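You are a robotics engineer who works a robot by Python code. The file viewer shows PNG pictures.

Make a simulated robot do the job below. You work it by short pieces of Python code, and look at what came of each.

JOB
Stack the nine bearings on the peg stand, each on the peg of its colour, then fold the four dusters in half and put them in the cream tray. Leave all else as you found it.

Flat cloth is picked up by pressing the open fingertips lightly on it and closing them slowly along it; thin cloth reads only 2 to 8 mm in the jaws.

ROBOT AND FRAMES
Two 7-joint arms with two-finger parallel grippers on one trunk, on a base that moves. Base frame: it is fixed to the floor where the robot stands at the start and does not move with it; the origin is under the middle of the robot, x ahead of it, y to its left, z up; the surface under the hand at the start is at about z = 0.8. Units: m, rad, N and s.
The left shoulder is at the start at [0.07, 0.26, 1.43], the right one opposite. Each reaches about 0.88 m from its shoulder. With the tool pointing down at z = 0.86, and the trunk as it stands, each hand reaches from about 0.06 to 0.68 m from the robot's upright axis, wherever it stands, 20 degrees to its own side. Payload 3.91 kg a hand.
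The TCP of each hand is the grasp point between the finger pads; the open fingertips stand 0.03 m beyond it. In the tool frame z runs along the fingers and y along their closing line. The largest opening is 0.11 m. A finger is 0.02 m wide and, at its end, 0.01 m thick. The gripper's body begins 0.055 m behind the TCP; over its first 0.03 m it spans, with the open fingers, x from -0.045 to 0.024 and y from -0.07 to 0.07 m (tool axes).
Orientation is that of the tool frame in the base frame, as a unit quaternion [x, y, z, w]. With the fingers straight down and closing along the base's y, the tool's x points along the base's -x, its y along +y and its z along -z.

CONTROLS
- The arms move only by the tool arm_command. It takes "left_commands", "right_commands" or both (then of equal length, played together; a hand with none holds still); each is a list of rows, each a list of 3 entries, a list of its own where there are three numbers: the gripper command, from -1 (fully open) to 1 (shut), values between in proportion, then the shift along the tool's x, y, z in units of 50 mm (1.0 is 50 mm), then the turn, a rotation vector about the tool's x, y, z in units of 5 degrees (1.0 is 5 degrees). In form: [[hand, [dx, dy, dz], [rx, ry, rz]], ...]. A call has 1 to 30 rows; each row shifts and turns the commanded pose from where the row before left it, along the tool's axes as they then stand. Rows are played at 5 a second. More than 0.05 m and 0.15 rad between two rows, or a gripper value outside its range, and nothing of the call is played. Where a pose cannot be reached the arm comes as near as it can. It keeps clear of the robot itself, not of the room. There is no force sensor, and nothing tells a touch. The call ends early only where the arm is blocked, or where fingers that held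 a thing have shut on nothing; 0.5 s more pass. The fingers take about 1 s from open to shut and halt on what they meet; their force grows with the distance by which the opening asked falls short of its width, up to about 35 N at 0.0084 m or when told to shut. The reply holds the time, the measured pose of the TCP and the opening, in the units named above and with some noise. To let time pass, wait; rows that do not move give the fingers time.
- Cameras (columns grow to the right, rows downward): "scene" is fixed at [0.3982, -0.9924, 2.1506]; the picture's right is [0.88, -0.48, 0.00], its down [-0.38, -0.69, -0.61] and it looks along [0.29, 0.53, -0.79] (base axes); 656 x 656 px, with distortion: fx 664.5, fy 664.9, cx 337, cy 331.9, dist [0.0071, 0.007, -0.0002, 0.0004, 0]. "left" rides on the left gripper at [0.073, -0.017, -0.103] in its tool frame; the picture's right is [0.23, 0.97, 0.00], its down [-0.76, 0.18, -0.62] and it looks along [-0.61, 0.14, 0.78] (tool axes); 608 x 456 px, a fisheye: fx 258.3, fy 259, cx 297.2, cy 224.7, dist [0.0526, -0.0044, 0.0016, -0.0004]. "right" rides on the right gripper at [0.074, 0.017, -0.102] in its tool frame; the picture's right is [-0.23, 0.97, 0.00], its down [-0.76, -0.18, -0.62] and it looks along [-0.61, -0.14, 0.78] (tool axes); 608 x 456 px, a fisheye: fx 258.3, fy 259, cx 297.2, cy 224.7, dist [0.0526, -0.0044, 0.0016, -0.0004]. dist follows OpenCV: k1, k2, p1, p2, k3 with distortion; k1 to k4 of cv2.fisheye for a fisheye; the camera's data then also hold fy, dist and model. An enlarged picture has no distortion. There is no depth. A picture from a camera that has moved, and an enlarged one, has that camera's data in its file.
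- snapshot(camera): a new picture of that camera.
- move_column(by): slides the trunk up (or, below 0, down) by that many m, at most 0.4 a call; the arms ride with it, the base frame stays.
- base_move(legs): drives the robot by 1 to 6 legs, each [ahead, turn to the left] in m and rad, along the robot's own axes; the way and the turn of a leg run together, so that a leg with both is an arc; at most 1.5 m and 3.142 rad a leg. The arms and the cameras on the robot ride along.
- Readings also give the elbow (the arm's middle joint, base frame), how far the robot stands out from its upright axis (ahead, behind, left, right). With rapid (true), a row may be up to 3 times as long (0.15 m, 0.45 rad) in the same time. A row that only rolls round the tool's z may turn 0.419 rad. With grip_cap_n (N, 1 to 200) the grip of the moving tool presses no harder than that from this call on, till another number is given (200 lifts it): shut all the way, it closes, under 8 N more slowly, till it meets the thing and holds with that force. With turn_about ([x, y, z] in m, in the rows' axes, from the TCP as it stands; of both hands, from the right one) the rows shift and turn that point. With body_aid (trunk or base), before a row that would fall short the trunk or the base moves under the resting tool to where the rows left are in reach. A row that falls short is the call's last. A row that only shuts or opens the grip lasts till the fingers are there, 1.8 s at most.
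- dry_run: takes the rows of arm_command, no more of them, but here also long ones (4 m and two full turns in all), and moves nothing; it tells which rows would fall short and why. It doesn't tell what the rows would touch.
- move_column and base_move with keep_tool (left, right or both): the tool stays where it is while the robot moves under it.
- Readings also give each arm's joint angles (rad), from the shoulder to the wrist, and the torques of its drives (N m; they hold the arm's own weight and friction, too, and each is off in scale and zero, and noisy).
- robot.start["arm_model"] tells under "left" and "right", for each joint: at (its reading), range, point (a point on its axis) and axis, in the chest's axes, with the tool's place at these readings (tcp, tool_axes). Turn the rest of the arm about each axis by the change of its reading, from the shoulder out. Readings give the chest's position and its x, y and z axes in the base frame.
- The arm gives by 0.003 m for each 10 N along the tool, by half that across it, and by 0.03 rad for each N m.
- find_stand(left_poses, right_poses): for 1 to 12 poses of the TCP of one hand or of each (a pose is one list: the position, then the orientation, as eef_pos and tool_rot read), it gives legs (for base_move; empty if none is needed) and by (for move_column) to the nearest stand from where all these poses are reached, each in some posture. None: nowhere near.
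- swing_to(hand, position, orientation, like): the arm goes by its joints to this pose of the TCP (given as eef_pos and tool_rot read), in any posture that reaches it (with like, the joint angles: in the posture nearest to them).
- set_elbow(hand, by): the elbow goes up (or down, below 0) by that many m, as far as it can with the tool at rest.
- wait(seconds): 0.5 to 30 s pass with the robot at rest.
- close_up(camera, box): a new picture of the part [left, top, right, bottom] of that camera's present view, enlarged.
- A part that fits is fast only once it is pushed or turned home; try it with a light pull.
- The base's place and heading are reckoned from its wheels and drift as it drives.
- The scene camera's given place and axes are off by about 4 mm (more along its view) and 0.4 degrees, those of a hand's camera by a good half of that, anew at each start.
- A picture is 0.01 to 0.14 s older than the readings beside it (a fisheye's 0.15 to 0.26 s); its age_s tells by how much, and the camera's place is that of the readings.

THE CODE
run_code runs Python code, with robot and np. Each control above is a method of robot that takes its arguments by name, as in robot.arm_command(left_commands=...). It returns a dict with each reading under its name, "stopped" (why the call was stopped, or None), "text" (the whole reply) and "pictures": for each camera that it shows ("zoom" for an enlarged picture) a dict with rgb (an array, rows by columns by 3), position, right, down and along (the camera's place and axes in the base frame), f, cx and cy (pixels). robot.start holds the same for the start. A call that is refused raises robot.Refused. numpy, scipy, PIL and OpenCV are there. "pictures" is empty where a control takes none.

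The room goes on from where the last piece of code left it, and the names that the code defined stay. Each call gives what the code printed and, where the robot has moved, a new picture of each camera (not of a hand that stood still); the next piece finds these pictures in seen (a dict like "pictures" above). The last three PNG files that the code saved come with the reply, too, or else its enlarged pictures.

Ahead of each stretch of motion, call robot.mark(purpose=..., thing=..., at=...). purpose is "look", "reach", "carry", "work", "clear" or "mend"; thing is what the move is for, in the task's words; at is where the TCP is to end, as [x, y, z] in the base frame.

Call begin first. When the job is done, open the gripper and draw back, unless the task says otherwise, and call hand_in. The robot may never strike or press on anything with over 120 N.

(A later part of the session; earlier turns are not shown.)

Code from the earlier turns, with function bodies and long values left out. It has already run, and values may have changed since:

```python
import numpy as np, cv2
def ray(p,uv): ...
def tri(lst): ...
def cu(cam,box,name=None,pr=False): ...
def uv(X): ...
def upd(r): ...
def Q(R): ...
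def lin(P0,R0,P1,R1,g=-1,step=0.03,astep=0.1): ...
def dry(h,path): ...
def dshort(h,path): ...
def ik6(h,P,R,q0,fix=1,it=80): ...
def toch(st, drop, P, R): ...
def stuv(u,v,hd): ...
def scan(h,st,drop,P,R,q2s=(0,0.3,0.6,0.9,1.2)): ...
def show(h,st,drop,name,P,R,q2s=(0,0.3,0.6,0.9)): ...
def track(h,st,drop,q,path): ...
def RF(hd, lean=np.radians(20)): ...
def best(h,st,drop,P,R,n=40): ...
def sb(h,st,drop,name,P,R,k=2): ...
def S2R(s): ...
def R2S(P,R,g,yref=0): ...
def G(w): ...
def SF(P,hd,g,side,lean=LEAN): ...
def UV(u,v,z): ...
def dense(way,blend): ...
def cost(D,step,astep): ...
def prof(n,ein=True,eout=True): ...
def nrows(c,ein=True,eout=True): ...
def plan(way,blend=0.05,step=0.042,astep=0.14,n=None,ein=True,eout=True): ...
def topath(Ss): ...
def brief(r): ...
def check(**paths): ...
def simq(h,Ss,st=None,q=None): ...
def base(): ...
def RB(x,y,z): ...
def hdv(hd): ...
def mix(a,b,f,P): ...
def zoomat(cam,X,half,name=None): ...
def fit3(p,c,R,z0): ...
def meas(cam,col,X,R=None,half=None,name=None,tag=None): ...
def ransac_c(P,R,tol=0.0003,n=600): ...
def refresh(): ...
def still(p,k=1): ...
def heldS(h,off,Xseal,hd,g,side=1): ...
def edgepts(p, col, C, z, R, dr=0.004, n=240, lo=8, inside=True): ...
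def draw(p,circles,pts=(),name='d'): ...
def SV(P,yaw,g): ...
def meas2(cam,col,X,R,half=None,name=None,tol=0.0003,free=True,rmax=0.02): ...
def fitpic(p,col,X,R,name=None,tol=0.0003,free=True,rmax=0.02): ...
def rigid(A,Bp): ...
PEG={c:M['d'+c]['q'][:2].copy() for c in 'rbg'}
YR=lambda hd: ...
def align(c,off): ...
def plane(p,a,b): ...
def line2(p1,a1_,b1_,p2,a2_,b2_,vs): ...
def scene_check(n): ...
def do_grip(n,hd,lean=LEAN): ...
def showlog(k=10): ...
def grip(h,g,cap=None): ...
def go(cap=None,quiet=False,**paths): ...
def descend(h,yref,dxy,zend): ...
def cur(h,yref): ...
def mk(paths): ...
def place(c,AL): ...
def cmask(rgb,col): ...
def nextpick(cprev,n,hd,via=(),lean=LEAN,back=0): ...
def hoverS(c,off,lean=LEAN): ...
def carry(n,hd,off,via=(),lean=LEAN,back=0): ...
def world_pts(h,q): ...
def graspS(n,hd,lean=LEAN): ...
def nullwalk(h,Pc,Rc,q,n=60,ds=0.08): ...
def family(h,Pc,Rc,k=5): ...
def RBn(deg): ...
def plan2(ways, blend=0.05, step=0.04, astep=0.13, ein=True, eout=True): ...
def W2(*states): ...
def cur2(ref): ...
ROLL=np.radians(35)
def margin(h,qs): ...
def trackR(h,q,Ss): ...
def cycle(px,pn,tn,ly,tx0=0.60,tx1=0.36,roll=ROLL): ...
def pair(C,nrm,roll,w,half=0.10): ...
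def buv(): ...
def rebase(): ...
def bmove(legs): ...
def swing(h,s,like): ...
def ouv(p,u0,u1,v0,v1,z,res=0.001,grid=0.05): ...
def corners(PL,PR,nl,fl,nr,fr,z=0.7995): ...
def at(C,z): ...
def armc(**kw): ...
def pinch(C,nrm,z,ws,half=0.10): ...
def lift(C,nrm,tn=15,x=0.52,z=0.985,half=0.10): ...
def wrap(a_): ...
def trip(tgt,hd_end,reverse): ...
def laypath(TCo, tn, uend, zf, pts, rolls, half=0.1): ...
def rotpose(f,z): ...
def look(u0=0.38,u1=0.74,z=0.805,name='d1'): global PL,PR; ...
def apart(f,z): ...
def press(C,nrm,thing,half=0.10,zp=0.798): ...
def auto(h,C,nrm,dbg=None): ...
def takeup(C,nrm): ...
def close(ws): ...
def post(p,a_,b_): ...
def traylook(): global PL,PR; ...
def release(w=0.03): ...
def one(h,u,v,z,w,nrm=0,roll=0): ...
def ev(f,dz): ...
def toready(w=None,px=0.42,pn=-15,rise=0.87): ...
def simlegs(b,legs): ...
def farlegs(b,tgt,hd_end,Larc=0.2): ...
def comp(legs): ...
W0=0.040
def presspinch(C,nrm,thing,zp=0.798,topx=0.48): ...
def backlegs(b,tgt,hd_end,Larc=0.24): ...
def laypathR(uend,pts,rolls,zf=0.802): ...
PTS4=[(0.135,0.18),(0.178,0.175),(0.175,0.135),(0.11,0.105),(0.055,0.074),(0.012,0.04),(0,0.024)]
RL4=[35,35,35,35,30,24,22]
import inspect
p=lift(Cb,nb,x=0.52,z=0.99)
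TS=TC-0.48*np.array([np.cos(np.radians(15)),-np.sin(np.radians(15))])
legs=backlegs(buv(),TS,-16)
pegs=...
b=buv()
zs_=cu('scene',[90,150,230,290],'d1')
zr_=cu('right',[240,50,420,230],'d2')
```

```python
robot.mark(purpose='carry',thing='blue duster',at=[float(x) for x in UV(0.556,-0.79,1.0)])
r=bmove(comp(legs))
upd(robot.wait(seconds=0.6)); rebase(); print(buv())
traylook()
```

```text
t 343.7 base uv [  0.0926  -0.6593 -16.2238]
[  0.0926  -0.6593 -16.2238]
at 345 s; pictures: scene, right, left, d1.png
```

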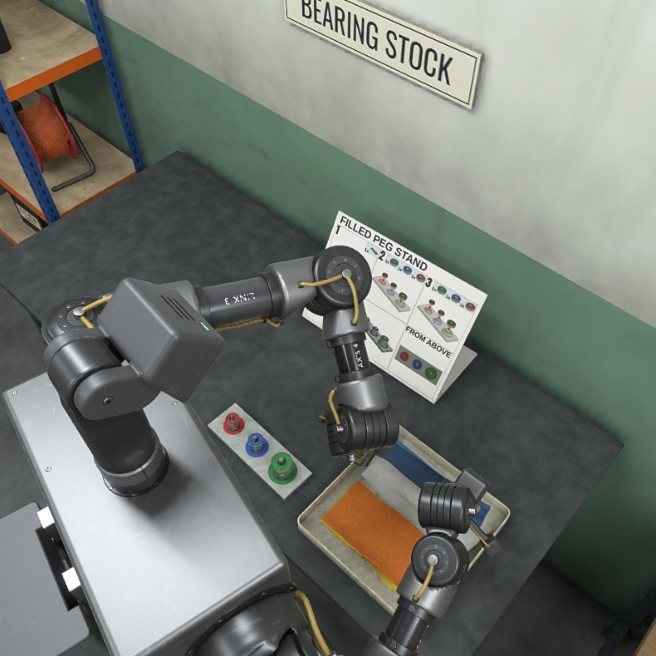

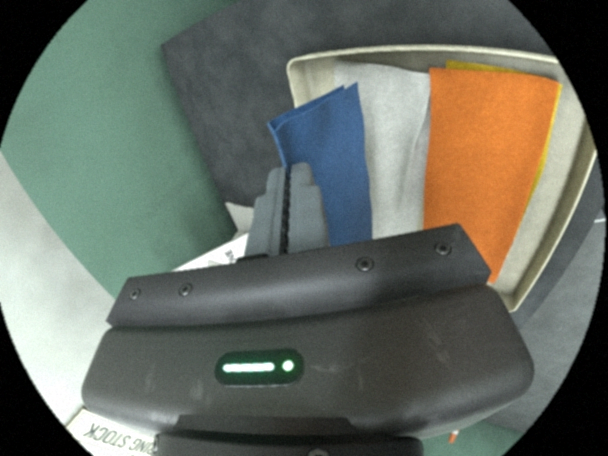

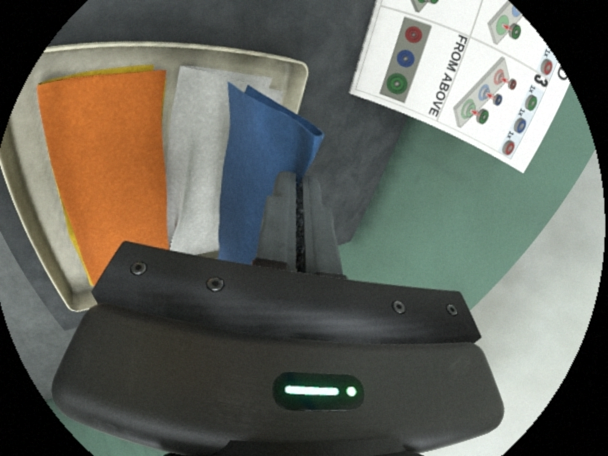

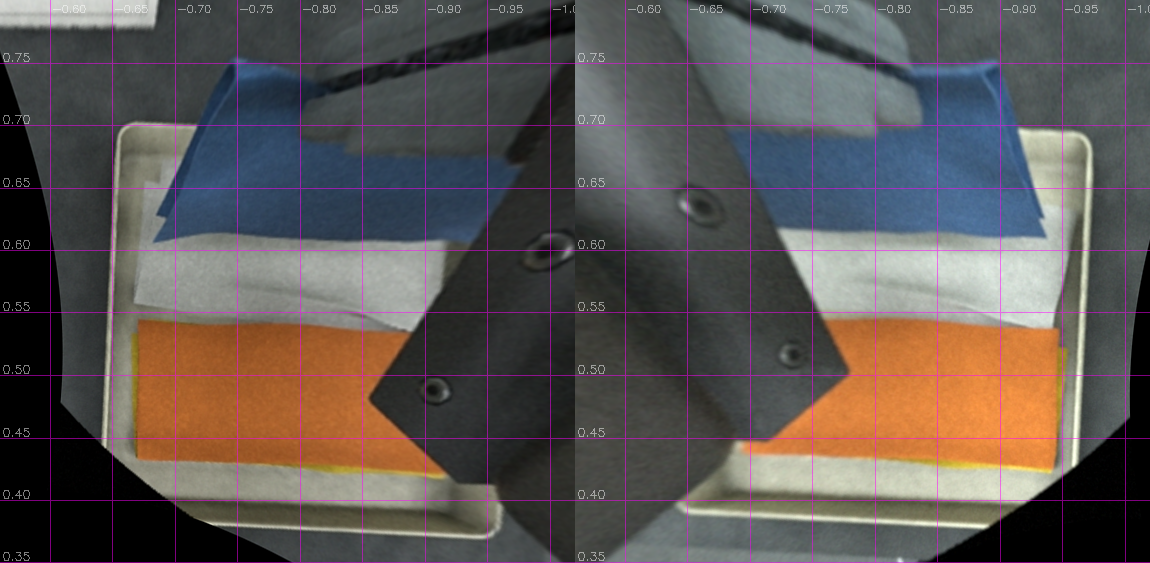

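```python
TCo=np.array([0.5395,-0.8065]); TN=-2.7
print(PTS4,RL4)
s0,Ws=laypath(TCo,TN,0.021,0.802,PTS4,RL4)
p1=plan2(W2(s0,*Ws[:2]),0.03,step=0.02,astep=0.06)
print({k:len(v) for k,v in p1.items()})
for h in ['left','right']:
    print(h); 
    for s in p1[h]: print(np.round(uv(np.array(s[:3])),3), np.round(s[2:],3))
print(check(**p1))
for h in ['left','right']: simq(h,p1[h])
for W_ in Ws: print([np.round(np.r_[uv(np.array(s[:3]))[:2],s[2]],3) for s in (W_.values() if isinstance(W_,dict) else W_)])
```

```text
[(0.135, 0.18), (0.178, 0.175), (0.175, 0.135), (0.11, 0.105), (0.055, 0.074), (0.012, 0.04), (0, 0.024)] [35, 35, 35, 35, 30, 24, 22]
{'left': 10, 'right': 10}
left
[ 0.583 -0.709] [ 1.014 -1.282  0.585  0.169  1.   ]
[ 0.598 -0.709] [ 1.013 -1.286  0.586  0.168  1.   ]
[ 0.616 -0.71 ] [ 1.012 -1.289  0.587  0.166  1.   ]
[ 0.634 -0.711] [ 1.01  -1.293  0.587  0.165  1.   ]
[ 0.652 -0.712] [ 1.009 -1.297  0.588  0.164  1.   ]
[ 0.671 -0.713] [ 1.007 -1.301  0.589  0.162  1.   ]
[ 0.689 -0.713] [ 1.006 -1.303  0.589  0.162  1.   ]
[ 0.707 -0.714] [ 1.004 -1.304  0.589  0.161  1.   ]
[ 0.719 -0.715] [ 1.002 -1.304  0.589  0.161  1.   ]
[ 0.726 -0.715] [ 1.002 -1.304  0.589  0.161  1.   ]
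right
[ 0.577 -0.908] [1.014 1.856 0.586 0.172 1.   ]
[ 0.591 -0.909] [1.013 1.854 0.587 0.171 1.   ]
[ 0.609 -0.91 ] [1.012 1.85  0.587 0.169 1.   ]
[ 0.627 -0.91 ] [1.01  1.847 0.588 0.167 1.   ]
[ 0.644 -0.911] [1.009 1.844 0.588 0.165 1.   ]
[ 0.662 -0.912] [1.007 1.841 0.589 0.163 1.   ]
[ 0.679 -0.913] [1.006 1.839 0.589 0.162 1.   ]
[ 0.697 -0.914] [1.004 1.838 0.589 0.161 1.   ]
[ 0.71  -0.915] [1.002 1.838 0.589 0.161 1.   ]
[ 0.716 -0.915] [1.002 1.838 0.589 0.161 1.   ]
10 rows: every row is in reach
True
left maxerr 0.0001 
 min [ 1.46 -0.04 -2.2   1.41 -1.41 -0.76  1.58] 
 max [ 1.48  0.09 -2.17  1.83 -0.93 -0.61  2.3 ] 
 end [ 1.48  0.09 -2.2   1.41 -0.93 -0.61  1.58] elbow [ 0.45  0.27 -0.05]
right maxerr 0.0001 
 min [ 0.22 -0.01 -0.47  1.29 -0.36 -1.43 -1.05] 
 max [ 0.56  0.07 -0.39  1.87 -0.27 -1.19 -1.03] 
 end [ 0.56 -0.01 -0.47  1.29 -0.27 -1.19 -1.05] elbow [ 0.29 -0.24 -0.31]
[array([ 0.683, -0.713,  1.007]), array([ 0.673, -0.913,  1.007])]
[array([ 0.726, -0.715,  1.002]), array([ 0.716, -0.915,  1.002])]
[array([ 0.723, -0.715,  0.962]), array([ 0.713, -0.915,  0.962])]
[array([ 0.658, -0.712,  0.932]), array([ 0.648, -0.912,  0.932])]
[array([ 0.605, -0.709,  0.902]), array([ 0.596, -0.909,  0.902])]
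[array([ 0.565, -0.708,  0.869]), array([ 0.556, -0.907,  0.869])]
[array([ 0.554, -0.707,  0.854]), array([ 0.545, -0.907,  0.854])]
at 345 s; pictures: scene
```

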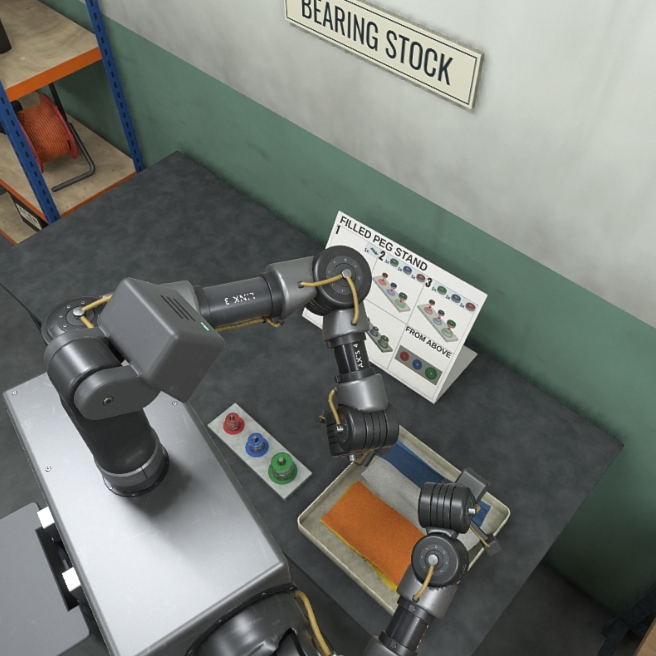

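```python
p2=plan2(W2(*Ws[1:]),0.02,step=0.014,astep=0.06)
print({k:len(v) for k,v in p2.items()})
full={h:list(p1[h])+list(p2[h]) for h in p1}
for h in ['left','right']: simq(h,full[h])
print(len(full['left']))
sub={h:full[h][1::2]+[full[h][-1]] for h in full}
print(check(**sub))
```

```text
{'left': 19, 'right': 19}
left maxerr 0.0002 
 min [ 1.16 -0.04 -2.24  1.35 -1.41 -0.78  1.55] 
 max [ 1.48  0.09 -2.17  1.83 -0.87 -0.61  2.3 ] 
 end [ 1.16  0.01 -2.24  1.43 -0.9  -0.71  1.71] elbow [ 0.41  0.24 -0.17]
right maxerr 0.0002 
 min [ 0.2  -0.01 -0.58  1.23 -0.36 -1.43 -1.05] 
 max [ 0.56  0.12 -0.39  1.87 -0.17 -1.08 -1.01] 
 end [ 0.2   0.12 -0.54  1.46 -0.24 -1.19 -1.01] elbow [ 0.17 -0.29 -0.36]
29
15 rows: every row is in reach
True
at 345 s; pictures: scene
```

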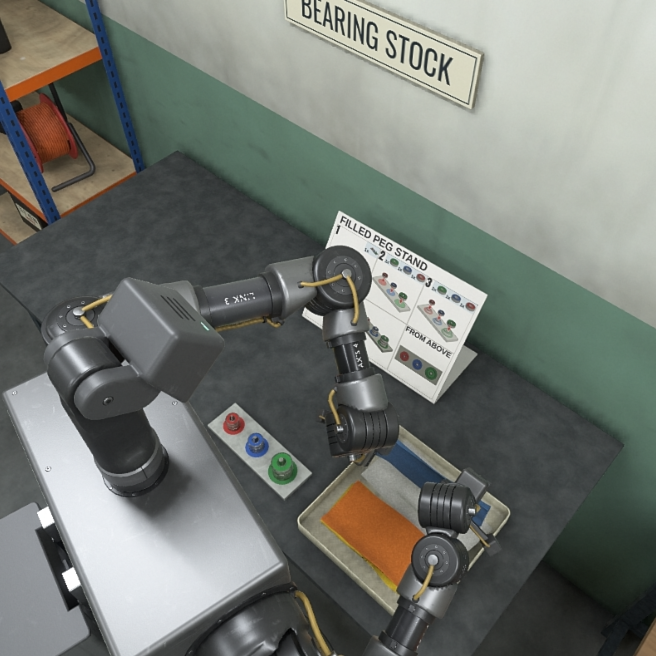

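```python
robot.mark(purpose='carry',thing='blue duster',at=[float(x) for x in (np.array(full['left'][-1][:3])+np.array(full['right'][-1][:3]))/2])
r=go(left=still(full['left'],1),right=still(full['right'],1))
upd(robot.wait(seconds=0.5))
look(0.36,0.76,0.808)
cu('scene',[290,415,520,645],'d2');
```

```text
t 351.1 stopped None []
left [ 0.746  -0.501   0.8543] w 0.0022 q [ 1.134  0.045 -2.189  1.435 -0.929 -0.735  1.669] el [0.691, -0.338, 1.252]
right [ 0.7982 -0.6936  0.8539] w 0.0019 q [ 0.209  0.112 -0.546  1.449 -0.237 -1.196 -1.018] el [0.473, -0.882, 1.064]
base [0.2918, -0.5984, 0.031] chest [0.2917, -0.5991, 1.428]
at 352 s; pictures: scene, right, left, d1.png, d2.png
```

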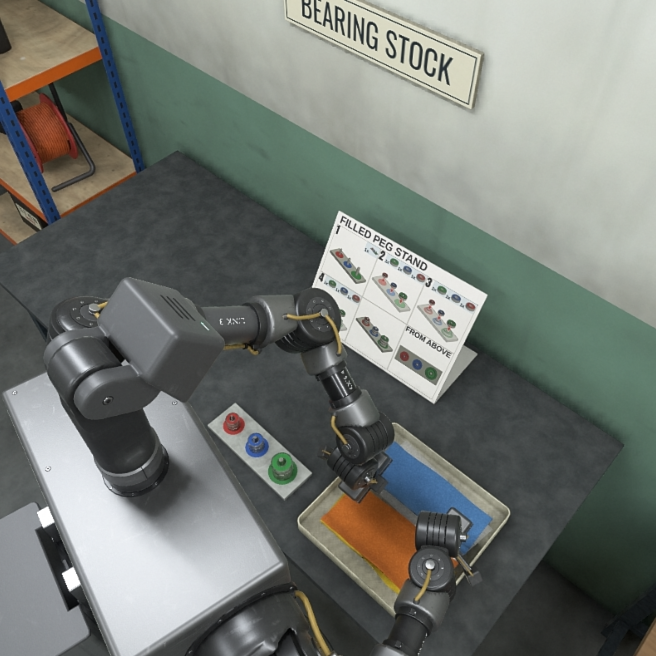

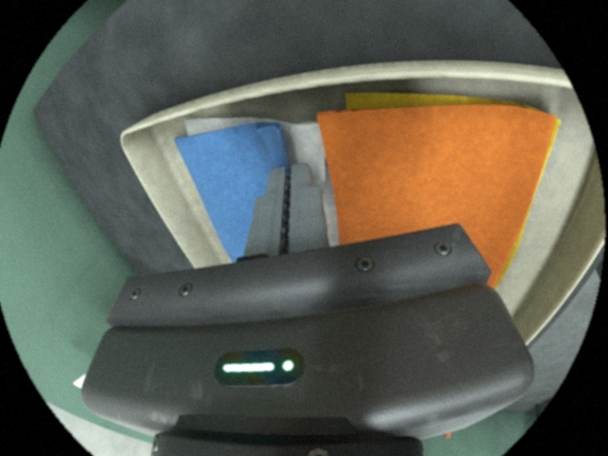

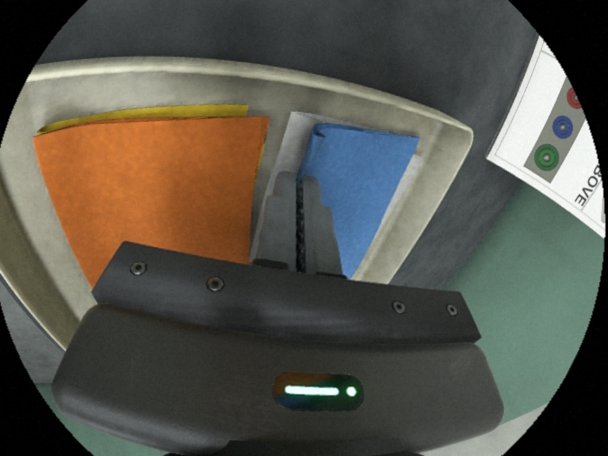

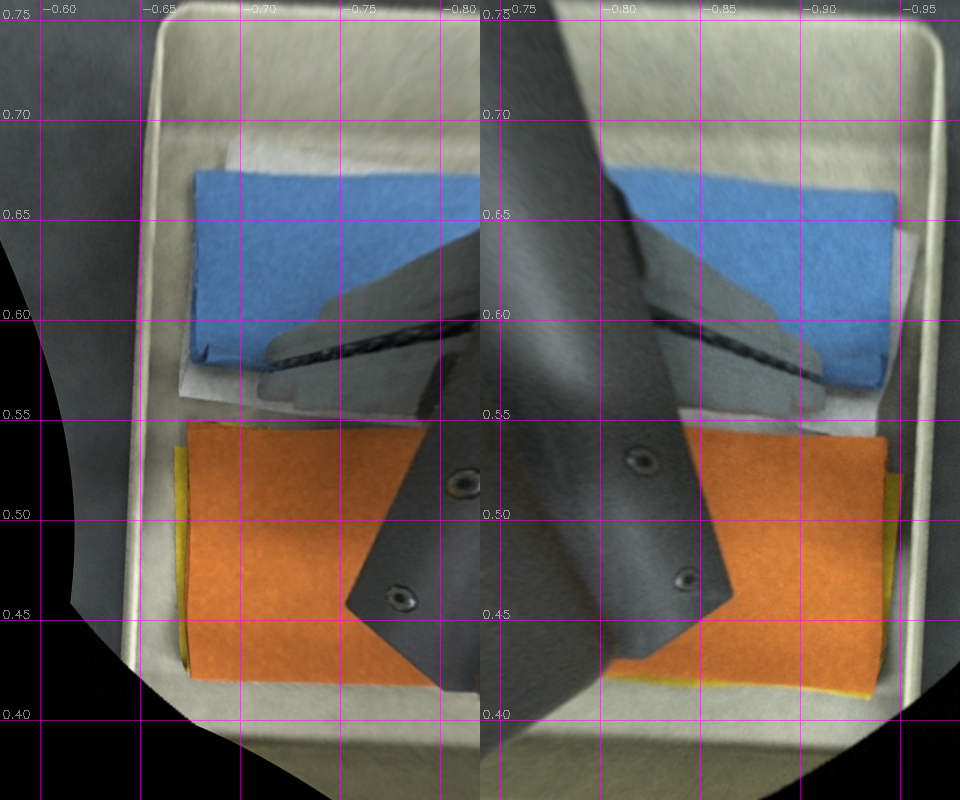

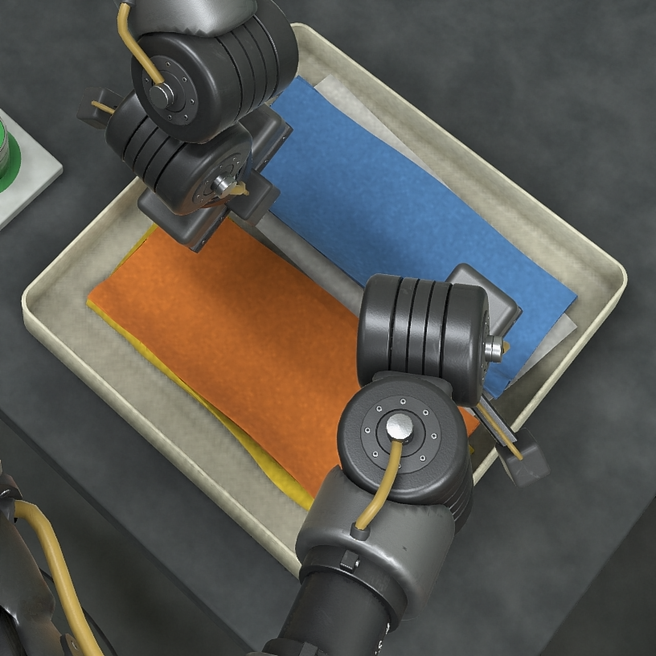

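```python
zl_=cu('left',[290,90,440,240],'d1'); zr_=cu('right',[160,90,310,240],'d2'); zs_=cu('scene',[375,430,505,560],'d3')
```

```text
at 352 s; pictures: d1.png, d2.png, d3.png
```

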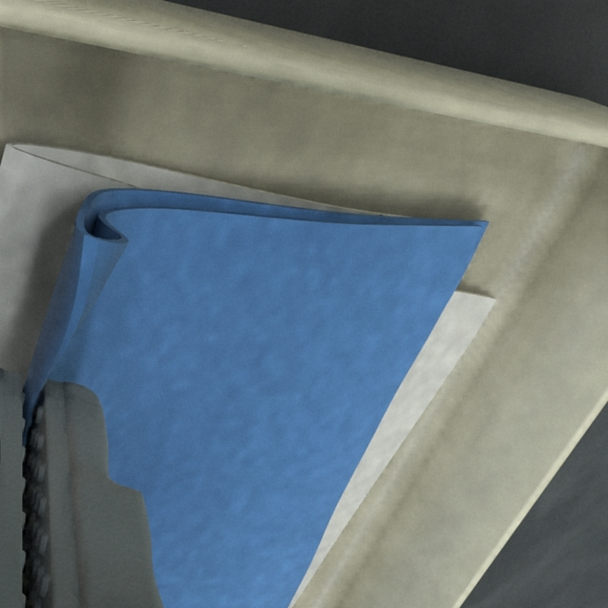

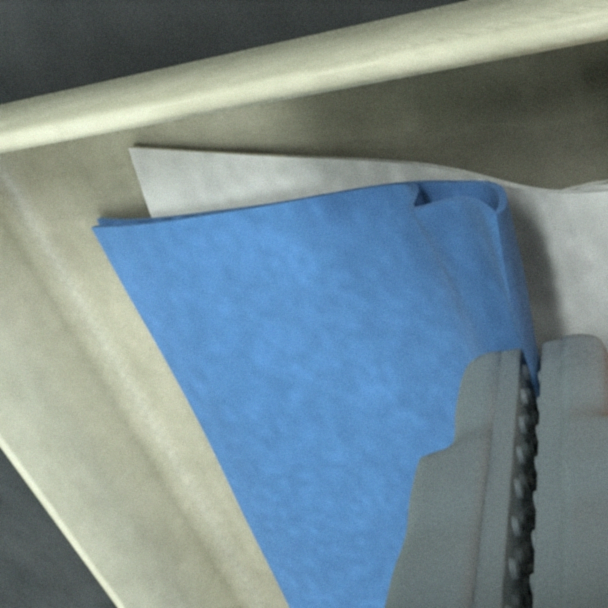

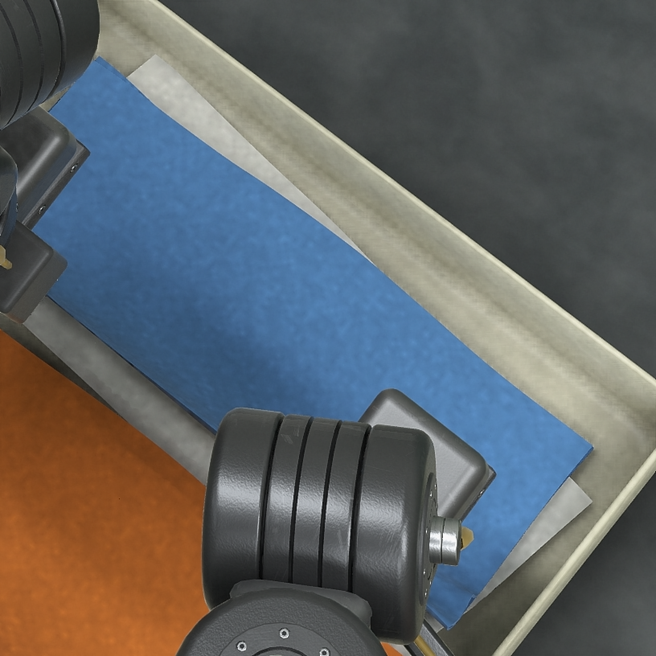

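```python
robot.mark(purpose='clear',thing='blue duster',at=[float(x) for x in RB(0.42,0,1.0)])
rr=release()
print(type(rr))
if isinstance(rr,dict): print(list(rr.keys())[:8])
```

```text
<class 'dict'>
['stopped', 'text', 't', 'left_eef_pos', 'left_tool_rot', 'left_grip_width', 'left_joint angles', 'left_joint torques']
at 352 s; pictures: scene, right, left
```

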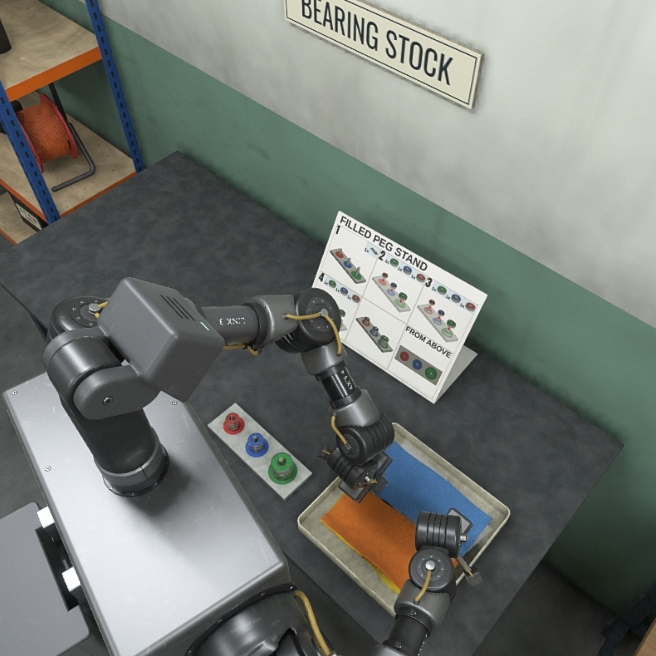

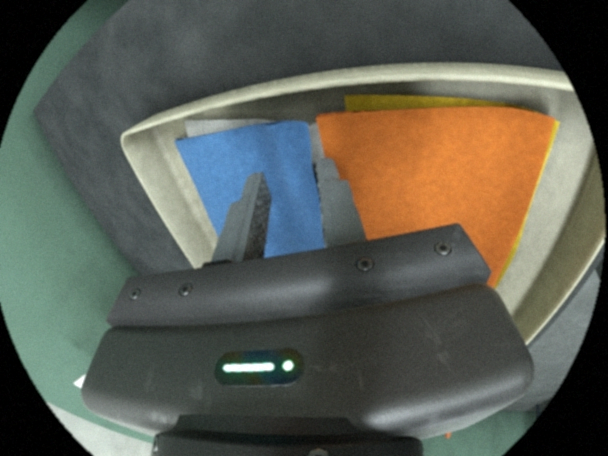

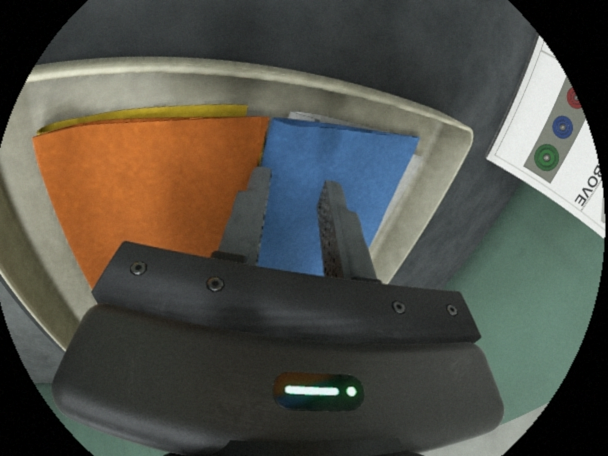

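```python
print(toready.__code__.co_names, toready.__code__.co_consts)
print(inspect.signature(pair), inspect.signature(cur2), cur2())
```

```text
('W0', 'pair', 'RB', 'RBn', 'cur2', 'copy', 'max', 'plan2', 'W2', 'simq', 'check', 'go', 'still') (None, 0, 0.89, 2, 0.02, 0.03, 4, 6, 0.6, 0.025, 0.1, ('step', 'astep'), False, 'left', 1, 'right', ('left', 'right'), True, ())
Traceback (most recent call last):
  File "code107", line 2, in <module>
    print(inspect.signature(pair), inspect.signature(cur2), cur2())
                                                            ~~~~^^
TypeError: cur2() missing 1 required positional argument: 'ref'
at 352 s; pictures: none, as the robot has not moved
```

```python
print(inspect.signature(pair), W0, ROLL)
for x,zz,roll,pn,half in [(0.42,1.0,10,0,0.13),(0.40,1.0,0,0,0.13),(0.42,0.98,0,5,0.13)]:
    end=pair(RB(x,0,zz),RBn(pn),roll,0.11,half)
    c=cur2(end)
    upS={h:np.array(c[h]).copy() for h in c} if isinstance(c,dict) else [np.array(s).copy() for s in c]
    for s in (upS.values() if isinstance(upS,dict) else upS): s[2]+=0.05
    pr=plan2(W2(c,upS,end),0.03,step=0.03,astep=0.1)
    print(x,zz,roll,pn,len(pr['left']))
    for h in pr: simq(h,pr[h])
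print(c,end)
```

```text
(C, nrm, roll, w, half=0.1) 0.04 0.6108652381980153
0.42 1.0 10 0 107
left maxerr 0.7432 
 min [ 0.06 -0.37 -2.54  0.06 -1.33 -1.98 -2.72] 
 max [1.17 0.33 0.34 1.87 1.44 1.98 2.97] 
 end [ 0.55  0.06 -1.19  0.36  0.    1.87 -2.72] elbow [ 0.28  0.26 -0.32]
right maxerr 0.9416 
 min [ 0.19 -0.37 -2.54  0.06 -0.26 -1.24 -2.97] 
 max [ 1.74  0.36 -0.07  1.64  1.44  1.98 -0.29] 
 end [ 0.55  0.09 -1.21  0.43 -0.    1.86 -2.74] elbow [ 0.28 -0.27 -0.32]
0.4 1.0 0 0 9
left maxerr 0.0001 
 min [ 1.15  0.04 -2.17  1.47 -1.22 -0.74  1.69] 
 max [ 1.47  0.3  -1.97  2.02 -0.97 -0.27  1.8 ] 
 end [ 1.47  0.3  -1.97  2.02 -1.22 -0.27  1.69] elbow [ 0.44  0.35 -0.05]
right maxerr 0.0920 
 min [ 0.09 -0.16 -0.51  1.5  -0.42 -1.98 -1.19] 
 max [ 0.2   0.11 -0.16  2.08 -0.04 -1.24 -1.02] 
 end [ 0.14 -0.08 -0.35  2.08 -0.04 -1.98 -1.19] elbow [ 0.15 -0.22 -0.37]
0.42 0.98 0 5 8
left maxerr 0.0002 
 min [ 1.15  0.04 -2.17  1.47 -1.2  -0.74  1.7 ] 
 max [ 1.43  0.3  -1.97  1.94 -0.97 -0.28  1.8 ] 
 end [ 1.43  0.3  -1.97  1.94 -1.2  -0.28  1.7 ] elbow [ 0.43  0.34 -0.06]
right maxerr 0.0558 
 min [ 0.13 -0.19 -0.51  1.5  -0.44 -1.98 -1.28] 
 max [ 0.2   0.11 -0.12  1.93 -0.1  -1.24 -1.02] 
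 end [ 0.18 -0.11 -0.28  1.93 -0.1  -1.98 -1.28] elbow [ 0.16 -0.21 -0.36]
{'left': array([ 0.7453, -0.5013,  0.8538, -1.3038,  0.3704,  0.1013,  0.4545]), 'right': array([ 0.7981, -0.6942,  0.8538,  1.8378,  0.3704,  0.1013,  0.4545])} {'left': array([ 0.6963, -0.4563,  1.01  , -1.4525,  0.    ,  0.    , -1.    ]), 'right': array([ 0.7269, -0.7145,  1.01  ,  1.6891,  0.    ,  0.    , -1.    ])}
at 352 s; pictures: none, as the robot has not moved
```

```python
def retreat(x,zz,roll,pn,half):
    end=pair(RB(x,0,zz),RBn(pn),roll,0.11,half)
    c=cur2(end)
    upS={h:np.array(c[h]).copy() for h in c}
    for s in upS.values(): s[2]+=0.06
    pr=plan2(W2(c,upS,end),0.04,step=0.03,astep=0.1)
    print(x,zz,roll,pn,len(pr['left']))
    for h in pr: simq(h,pr[h])
    return pr
for a_ in [(0.42,0.99,0.38,8,0.13),(0.40,0.99,0.35,5,0.13)]:
    pr=retreat(*a_)
```

```text
0.42 0.99 0.38 8 8
left maxerr 0.0002 
 min [ 1.15  0.04 -2.17  1.47 -1.44 -0.76  1.7 ] 
 max [ 1.43  0.12 -2.09  2.18 -0.97 -0.73  2.33] 
 end [ 1.43  0.09 -2.14  2.18 -1.44 -0.73  2.33] elbow [ 0.44  0.27 -0.07]
right maxerr 0.0002 
 min [ 0.01 -0.04 -0.51  1.5  -0.38 -1.8  -1.09] 
 max [ 0.2   0.11 -0.28  2.14 -0.26 -1.24 -1.02] 
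 end [ 0.01 -0.04 -0.28  2.14 -0.37 -1.8  -1.09] elbow [ 0.1  -0.24 -0.38]
0.4 0.99 0.35 5 9
left maxerr 0.0002 
 min [ 1.15  0.04 -2.17  1.47 -1.44 -0.76  1.7 ] 
 max [ 1.42  0.13 -2.09  2.21 -0.97 -0.73  2.28] 
 end [ 1.42  0.11 -2.12  2.21 -1.44 -0.73  2.28] elbow [ 0.44  0.28 -0.07]
right maxerr 0.0001 
 min [-0.02  0.   -0.51  1.5  -0.36 -1.85 -1.02] 
 max [ 0.2   0.11 -0.34  2.19 -0.26 -1.23 -1.  ] 
 end [-0.02  0.   -0.34  2.19 -0.34 -1.85 -1.  ] elbow [ 0.09 -0.25 -0.38]
at 352 s; pictures: none, as the robot has not moved
```

```python
for a_ in [(0.44,0.99,0.22,5,0.13),(0.43,0.98,0.2,0,0.13),(0.44,0.99,0.2,0,0.14)]:
    pr=retreat(*a_)
```

```text
0.44 0.99 0.22 5 8
left maxerr 0.0001 
 min [ 1.15  0.04 -2.17  1.47 -1.26 -0.74  1.7 ] 
 max [ 1.45  0.26 -2.01  2.04 -0.97 -0.53  1.87] 
 end [ 1.45  0.26 -2.01  2.04 -1.26 -0.53  1.86] elbow [ 0.44  0.33 -0.06]
right maxerr 0.0000 
 min [ 0.11 -0.14 -0.51  1.5  -0.41 -1.96 -1.13] 
 max [ 0.2   0.11 -0.19  2.02 -0.26 -1.23 -1.02] 
 end [ 0.11 -0.14 -0.19  2.02 -0.38 -1.96 -1.13] elbow [ 0.14 -0.2  -0.37]
0.43 0.98 0.2 0 8
left maxerr 0.0001 
 min [ 1.15  0.04 -2.17  1.47 -1.19 -0.74  1.7 ] 
 max [ 1.44  0.27 -2.04  2.01 -0.97 -0.52  1.81] 
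 end [ 1.44  0.27 -2.04  2.01 -1.19 -0.52  1.71] elbow [ 0.44  0.34 -0.06]
right maxerr 0.0002 
 min [ 0.07 -0.1  -0.51  1.5  -0.38 -1.97 -1.04] 
 max [ 0.2   0.11 -0.26  2.05 -0.26 -1.24 -1.02] 
 end [ 0.07 -0.1  -0.26  2.05 -0.33 -1.97 -1.02] elbow [ 0.13 -0.22 -0.37]
0.44 0.99 0.2 0 8
left maxerr 0.0002 
 min [ 1.15  0.04 -2.17  1.47 -1.18 -0.74  1.68] 
 max [ 1.47  0.31 -2.03  2.01 -0.97 -0.49  1.81] 
 end [ 1.47  0.31 -2.03  2.01 -1.18 -0.49  1.68] elbow [ 0.44  0.35 -0.05]
right maxerr 0.0056 
 min [ 0.09 -0.11 -0.51  1.5  -0.39 -1.98 -1.07] 
 max [ 0.2   0.11 -0.2   2.05 -0.26 -1.24 -1.02] 
 end [ 0.1  -0.11 -0.21  2.05 -0.33 -1.98 -1.07] elbow [ 0.14 -0.21 -0.37]
at 352 s; pictures: none, as the robot has not moved
```

```python
pr=retreat(0.43,0.99,0.29,2,0.13)
if check(**pr):
    robot.mark(purpose='clear',thing='blue duster',at=[float(x) for x in RB(0.43,0,1.02)])
    r=go(left=still(pr['left'],1),right=still(pr['right'],1))
    upd(robot.wait(seconds=0.5))
    look(0.36,0.76,0.808)
    cu('scene',[290,415,520,645],'d2'); cu('scene',[205,395,315,505],'d3')
```

```text
0.43 0.99 0.29 2 8
left maxerr 0.0001 
 min [ 1.15  0.04 -2.17  1.47 -1.27 -0.74  1.7 ] 
 max [ 1.45  0.24 -2.05  2.09 -0.97 -0.63  1.89] 
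 end [ 1.45  0.24 -2.05  2.09 -1.27 -0.63  1.89] elbow [ 0.44  0.32 -0.06]
right maxerr 0.0002 
 min [ 0.05 -0.05 -0.51  1.5  -0.37 -1.91 -1.03] 
 max [ 0.2   0.11 -0.3   2.1  -0.26 -1.24 -1.01] 
 end [ 0.05 -0.05 -0.3   2.1  -0.33 -1.91 -1.01] elbow [ 0.12 -0.23 -0.38]
8 rows: every row is in reach
t 354.8 stopped None []
left [ 0.705  -0.4558  1.0194] w 0.1101 q [ 1.475  0.229 -2.089  2.1   -1.239 -0.621  1.906] el [0.725, -0.269, 1.377]
right [ 0.7219 -0.7152  1.0191] w 0.1098 q [ 0.061 -0.052 -0.311  2.1   -0.326 -1.906 -1.011] el [0.419, -0.827, 1.053]
base [0.2918, -0.5984, 0.031] chest [0.2918, -0.599, 1.4277]
at 355 s; pictures: scene, right, left, d1.png, d2.png, d3.png
```

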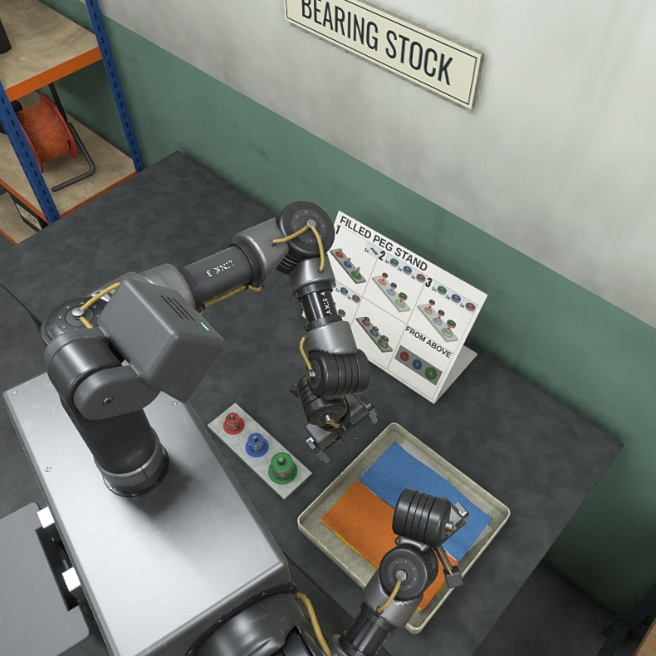

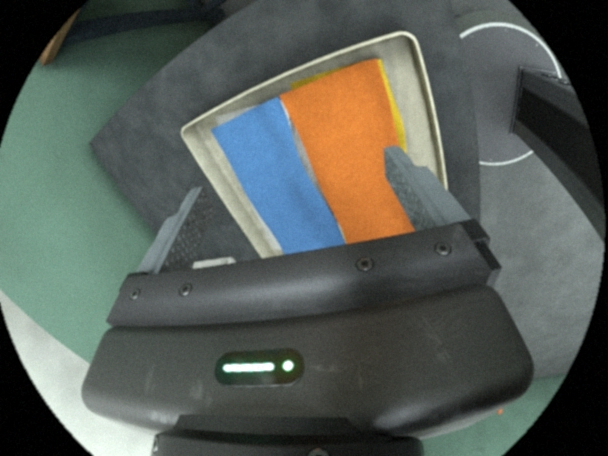

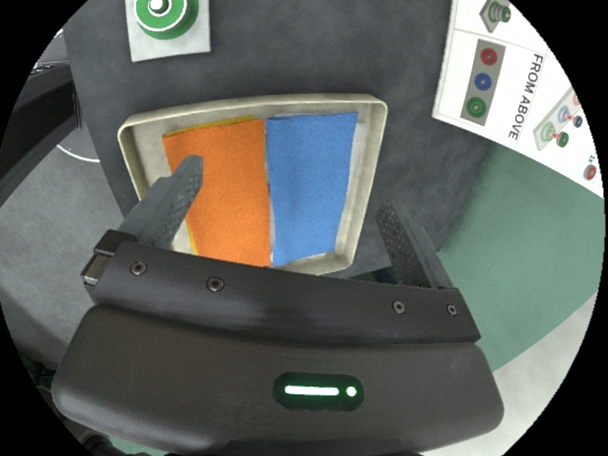

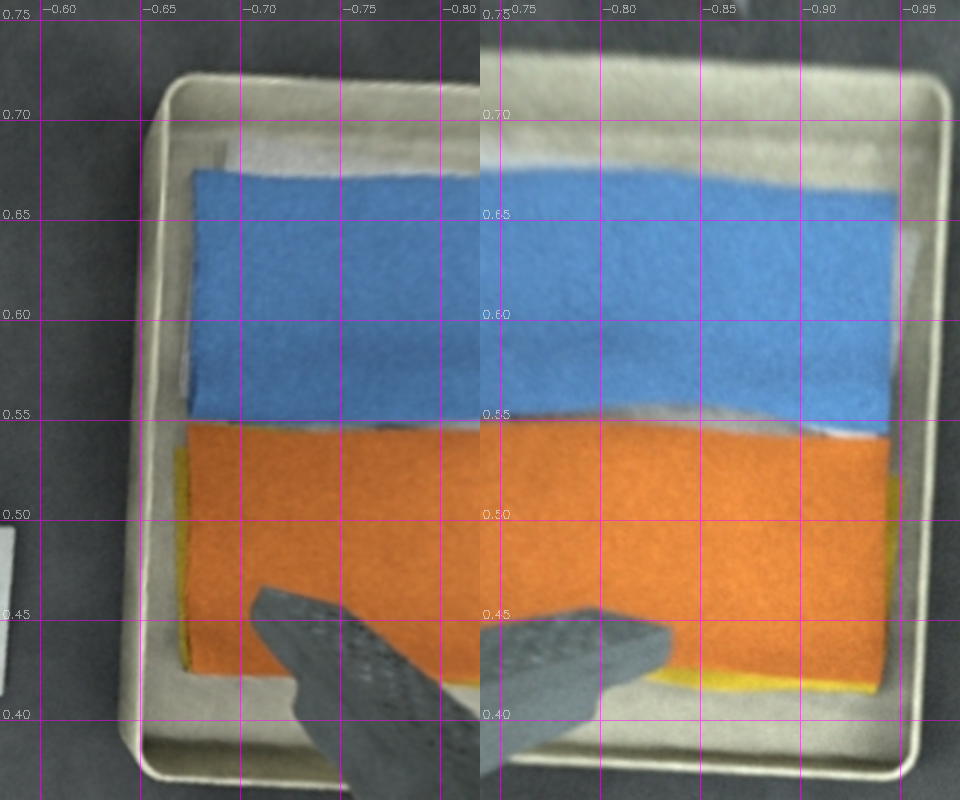

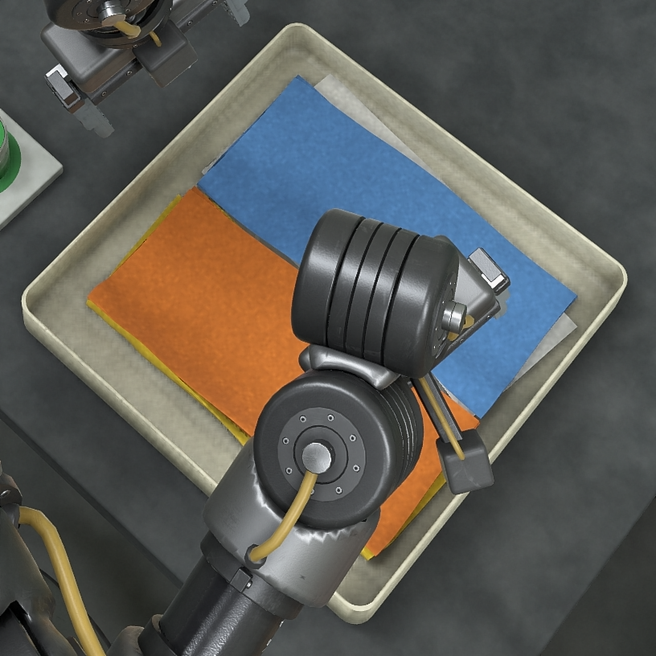

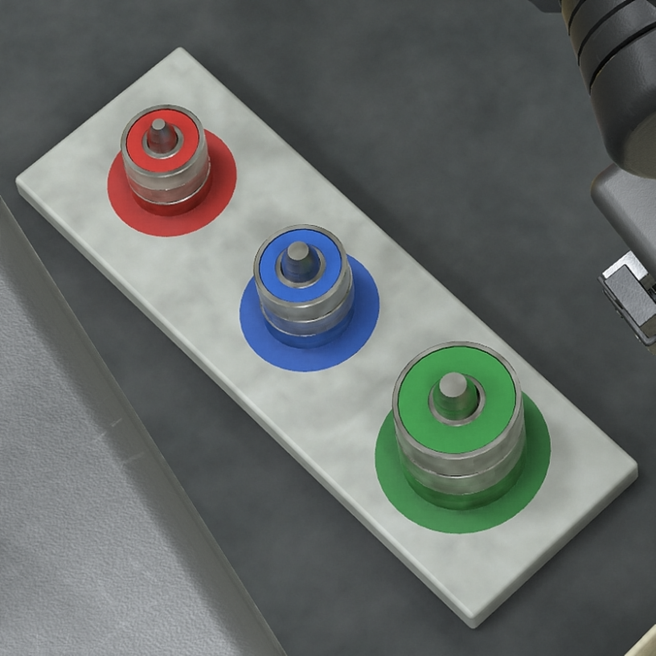

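Request:
hand_in()

```text
Handed in.
```

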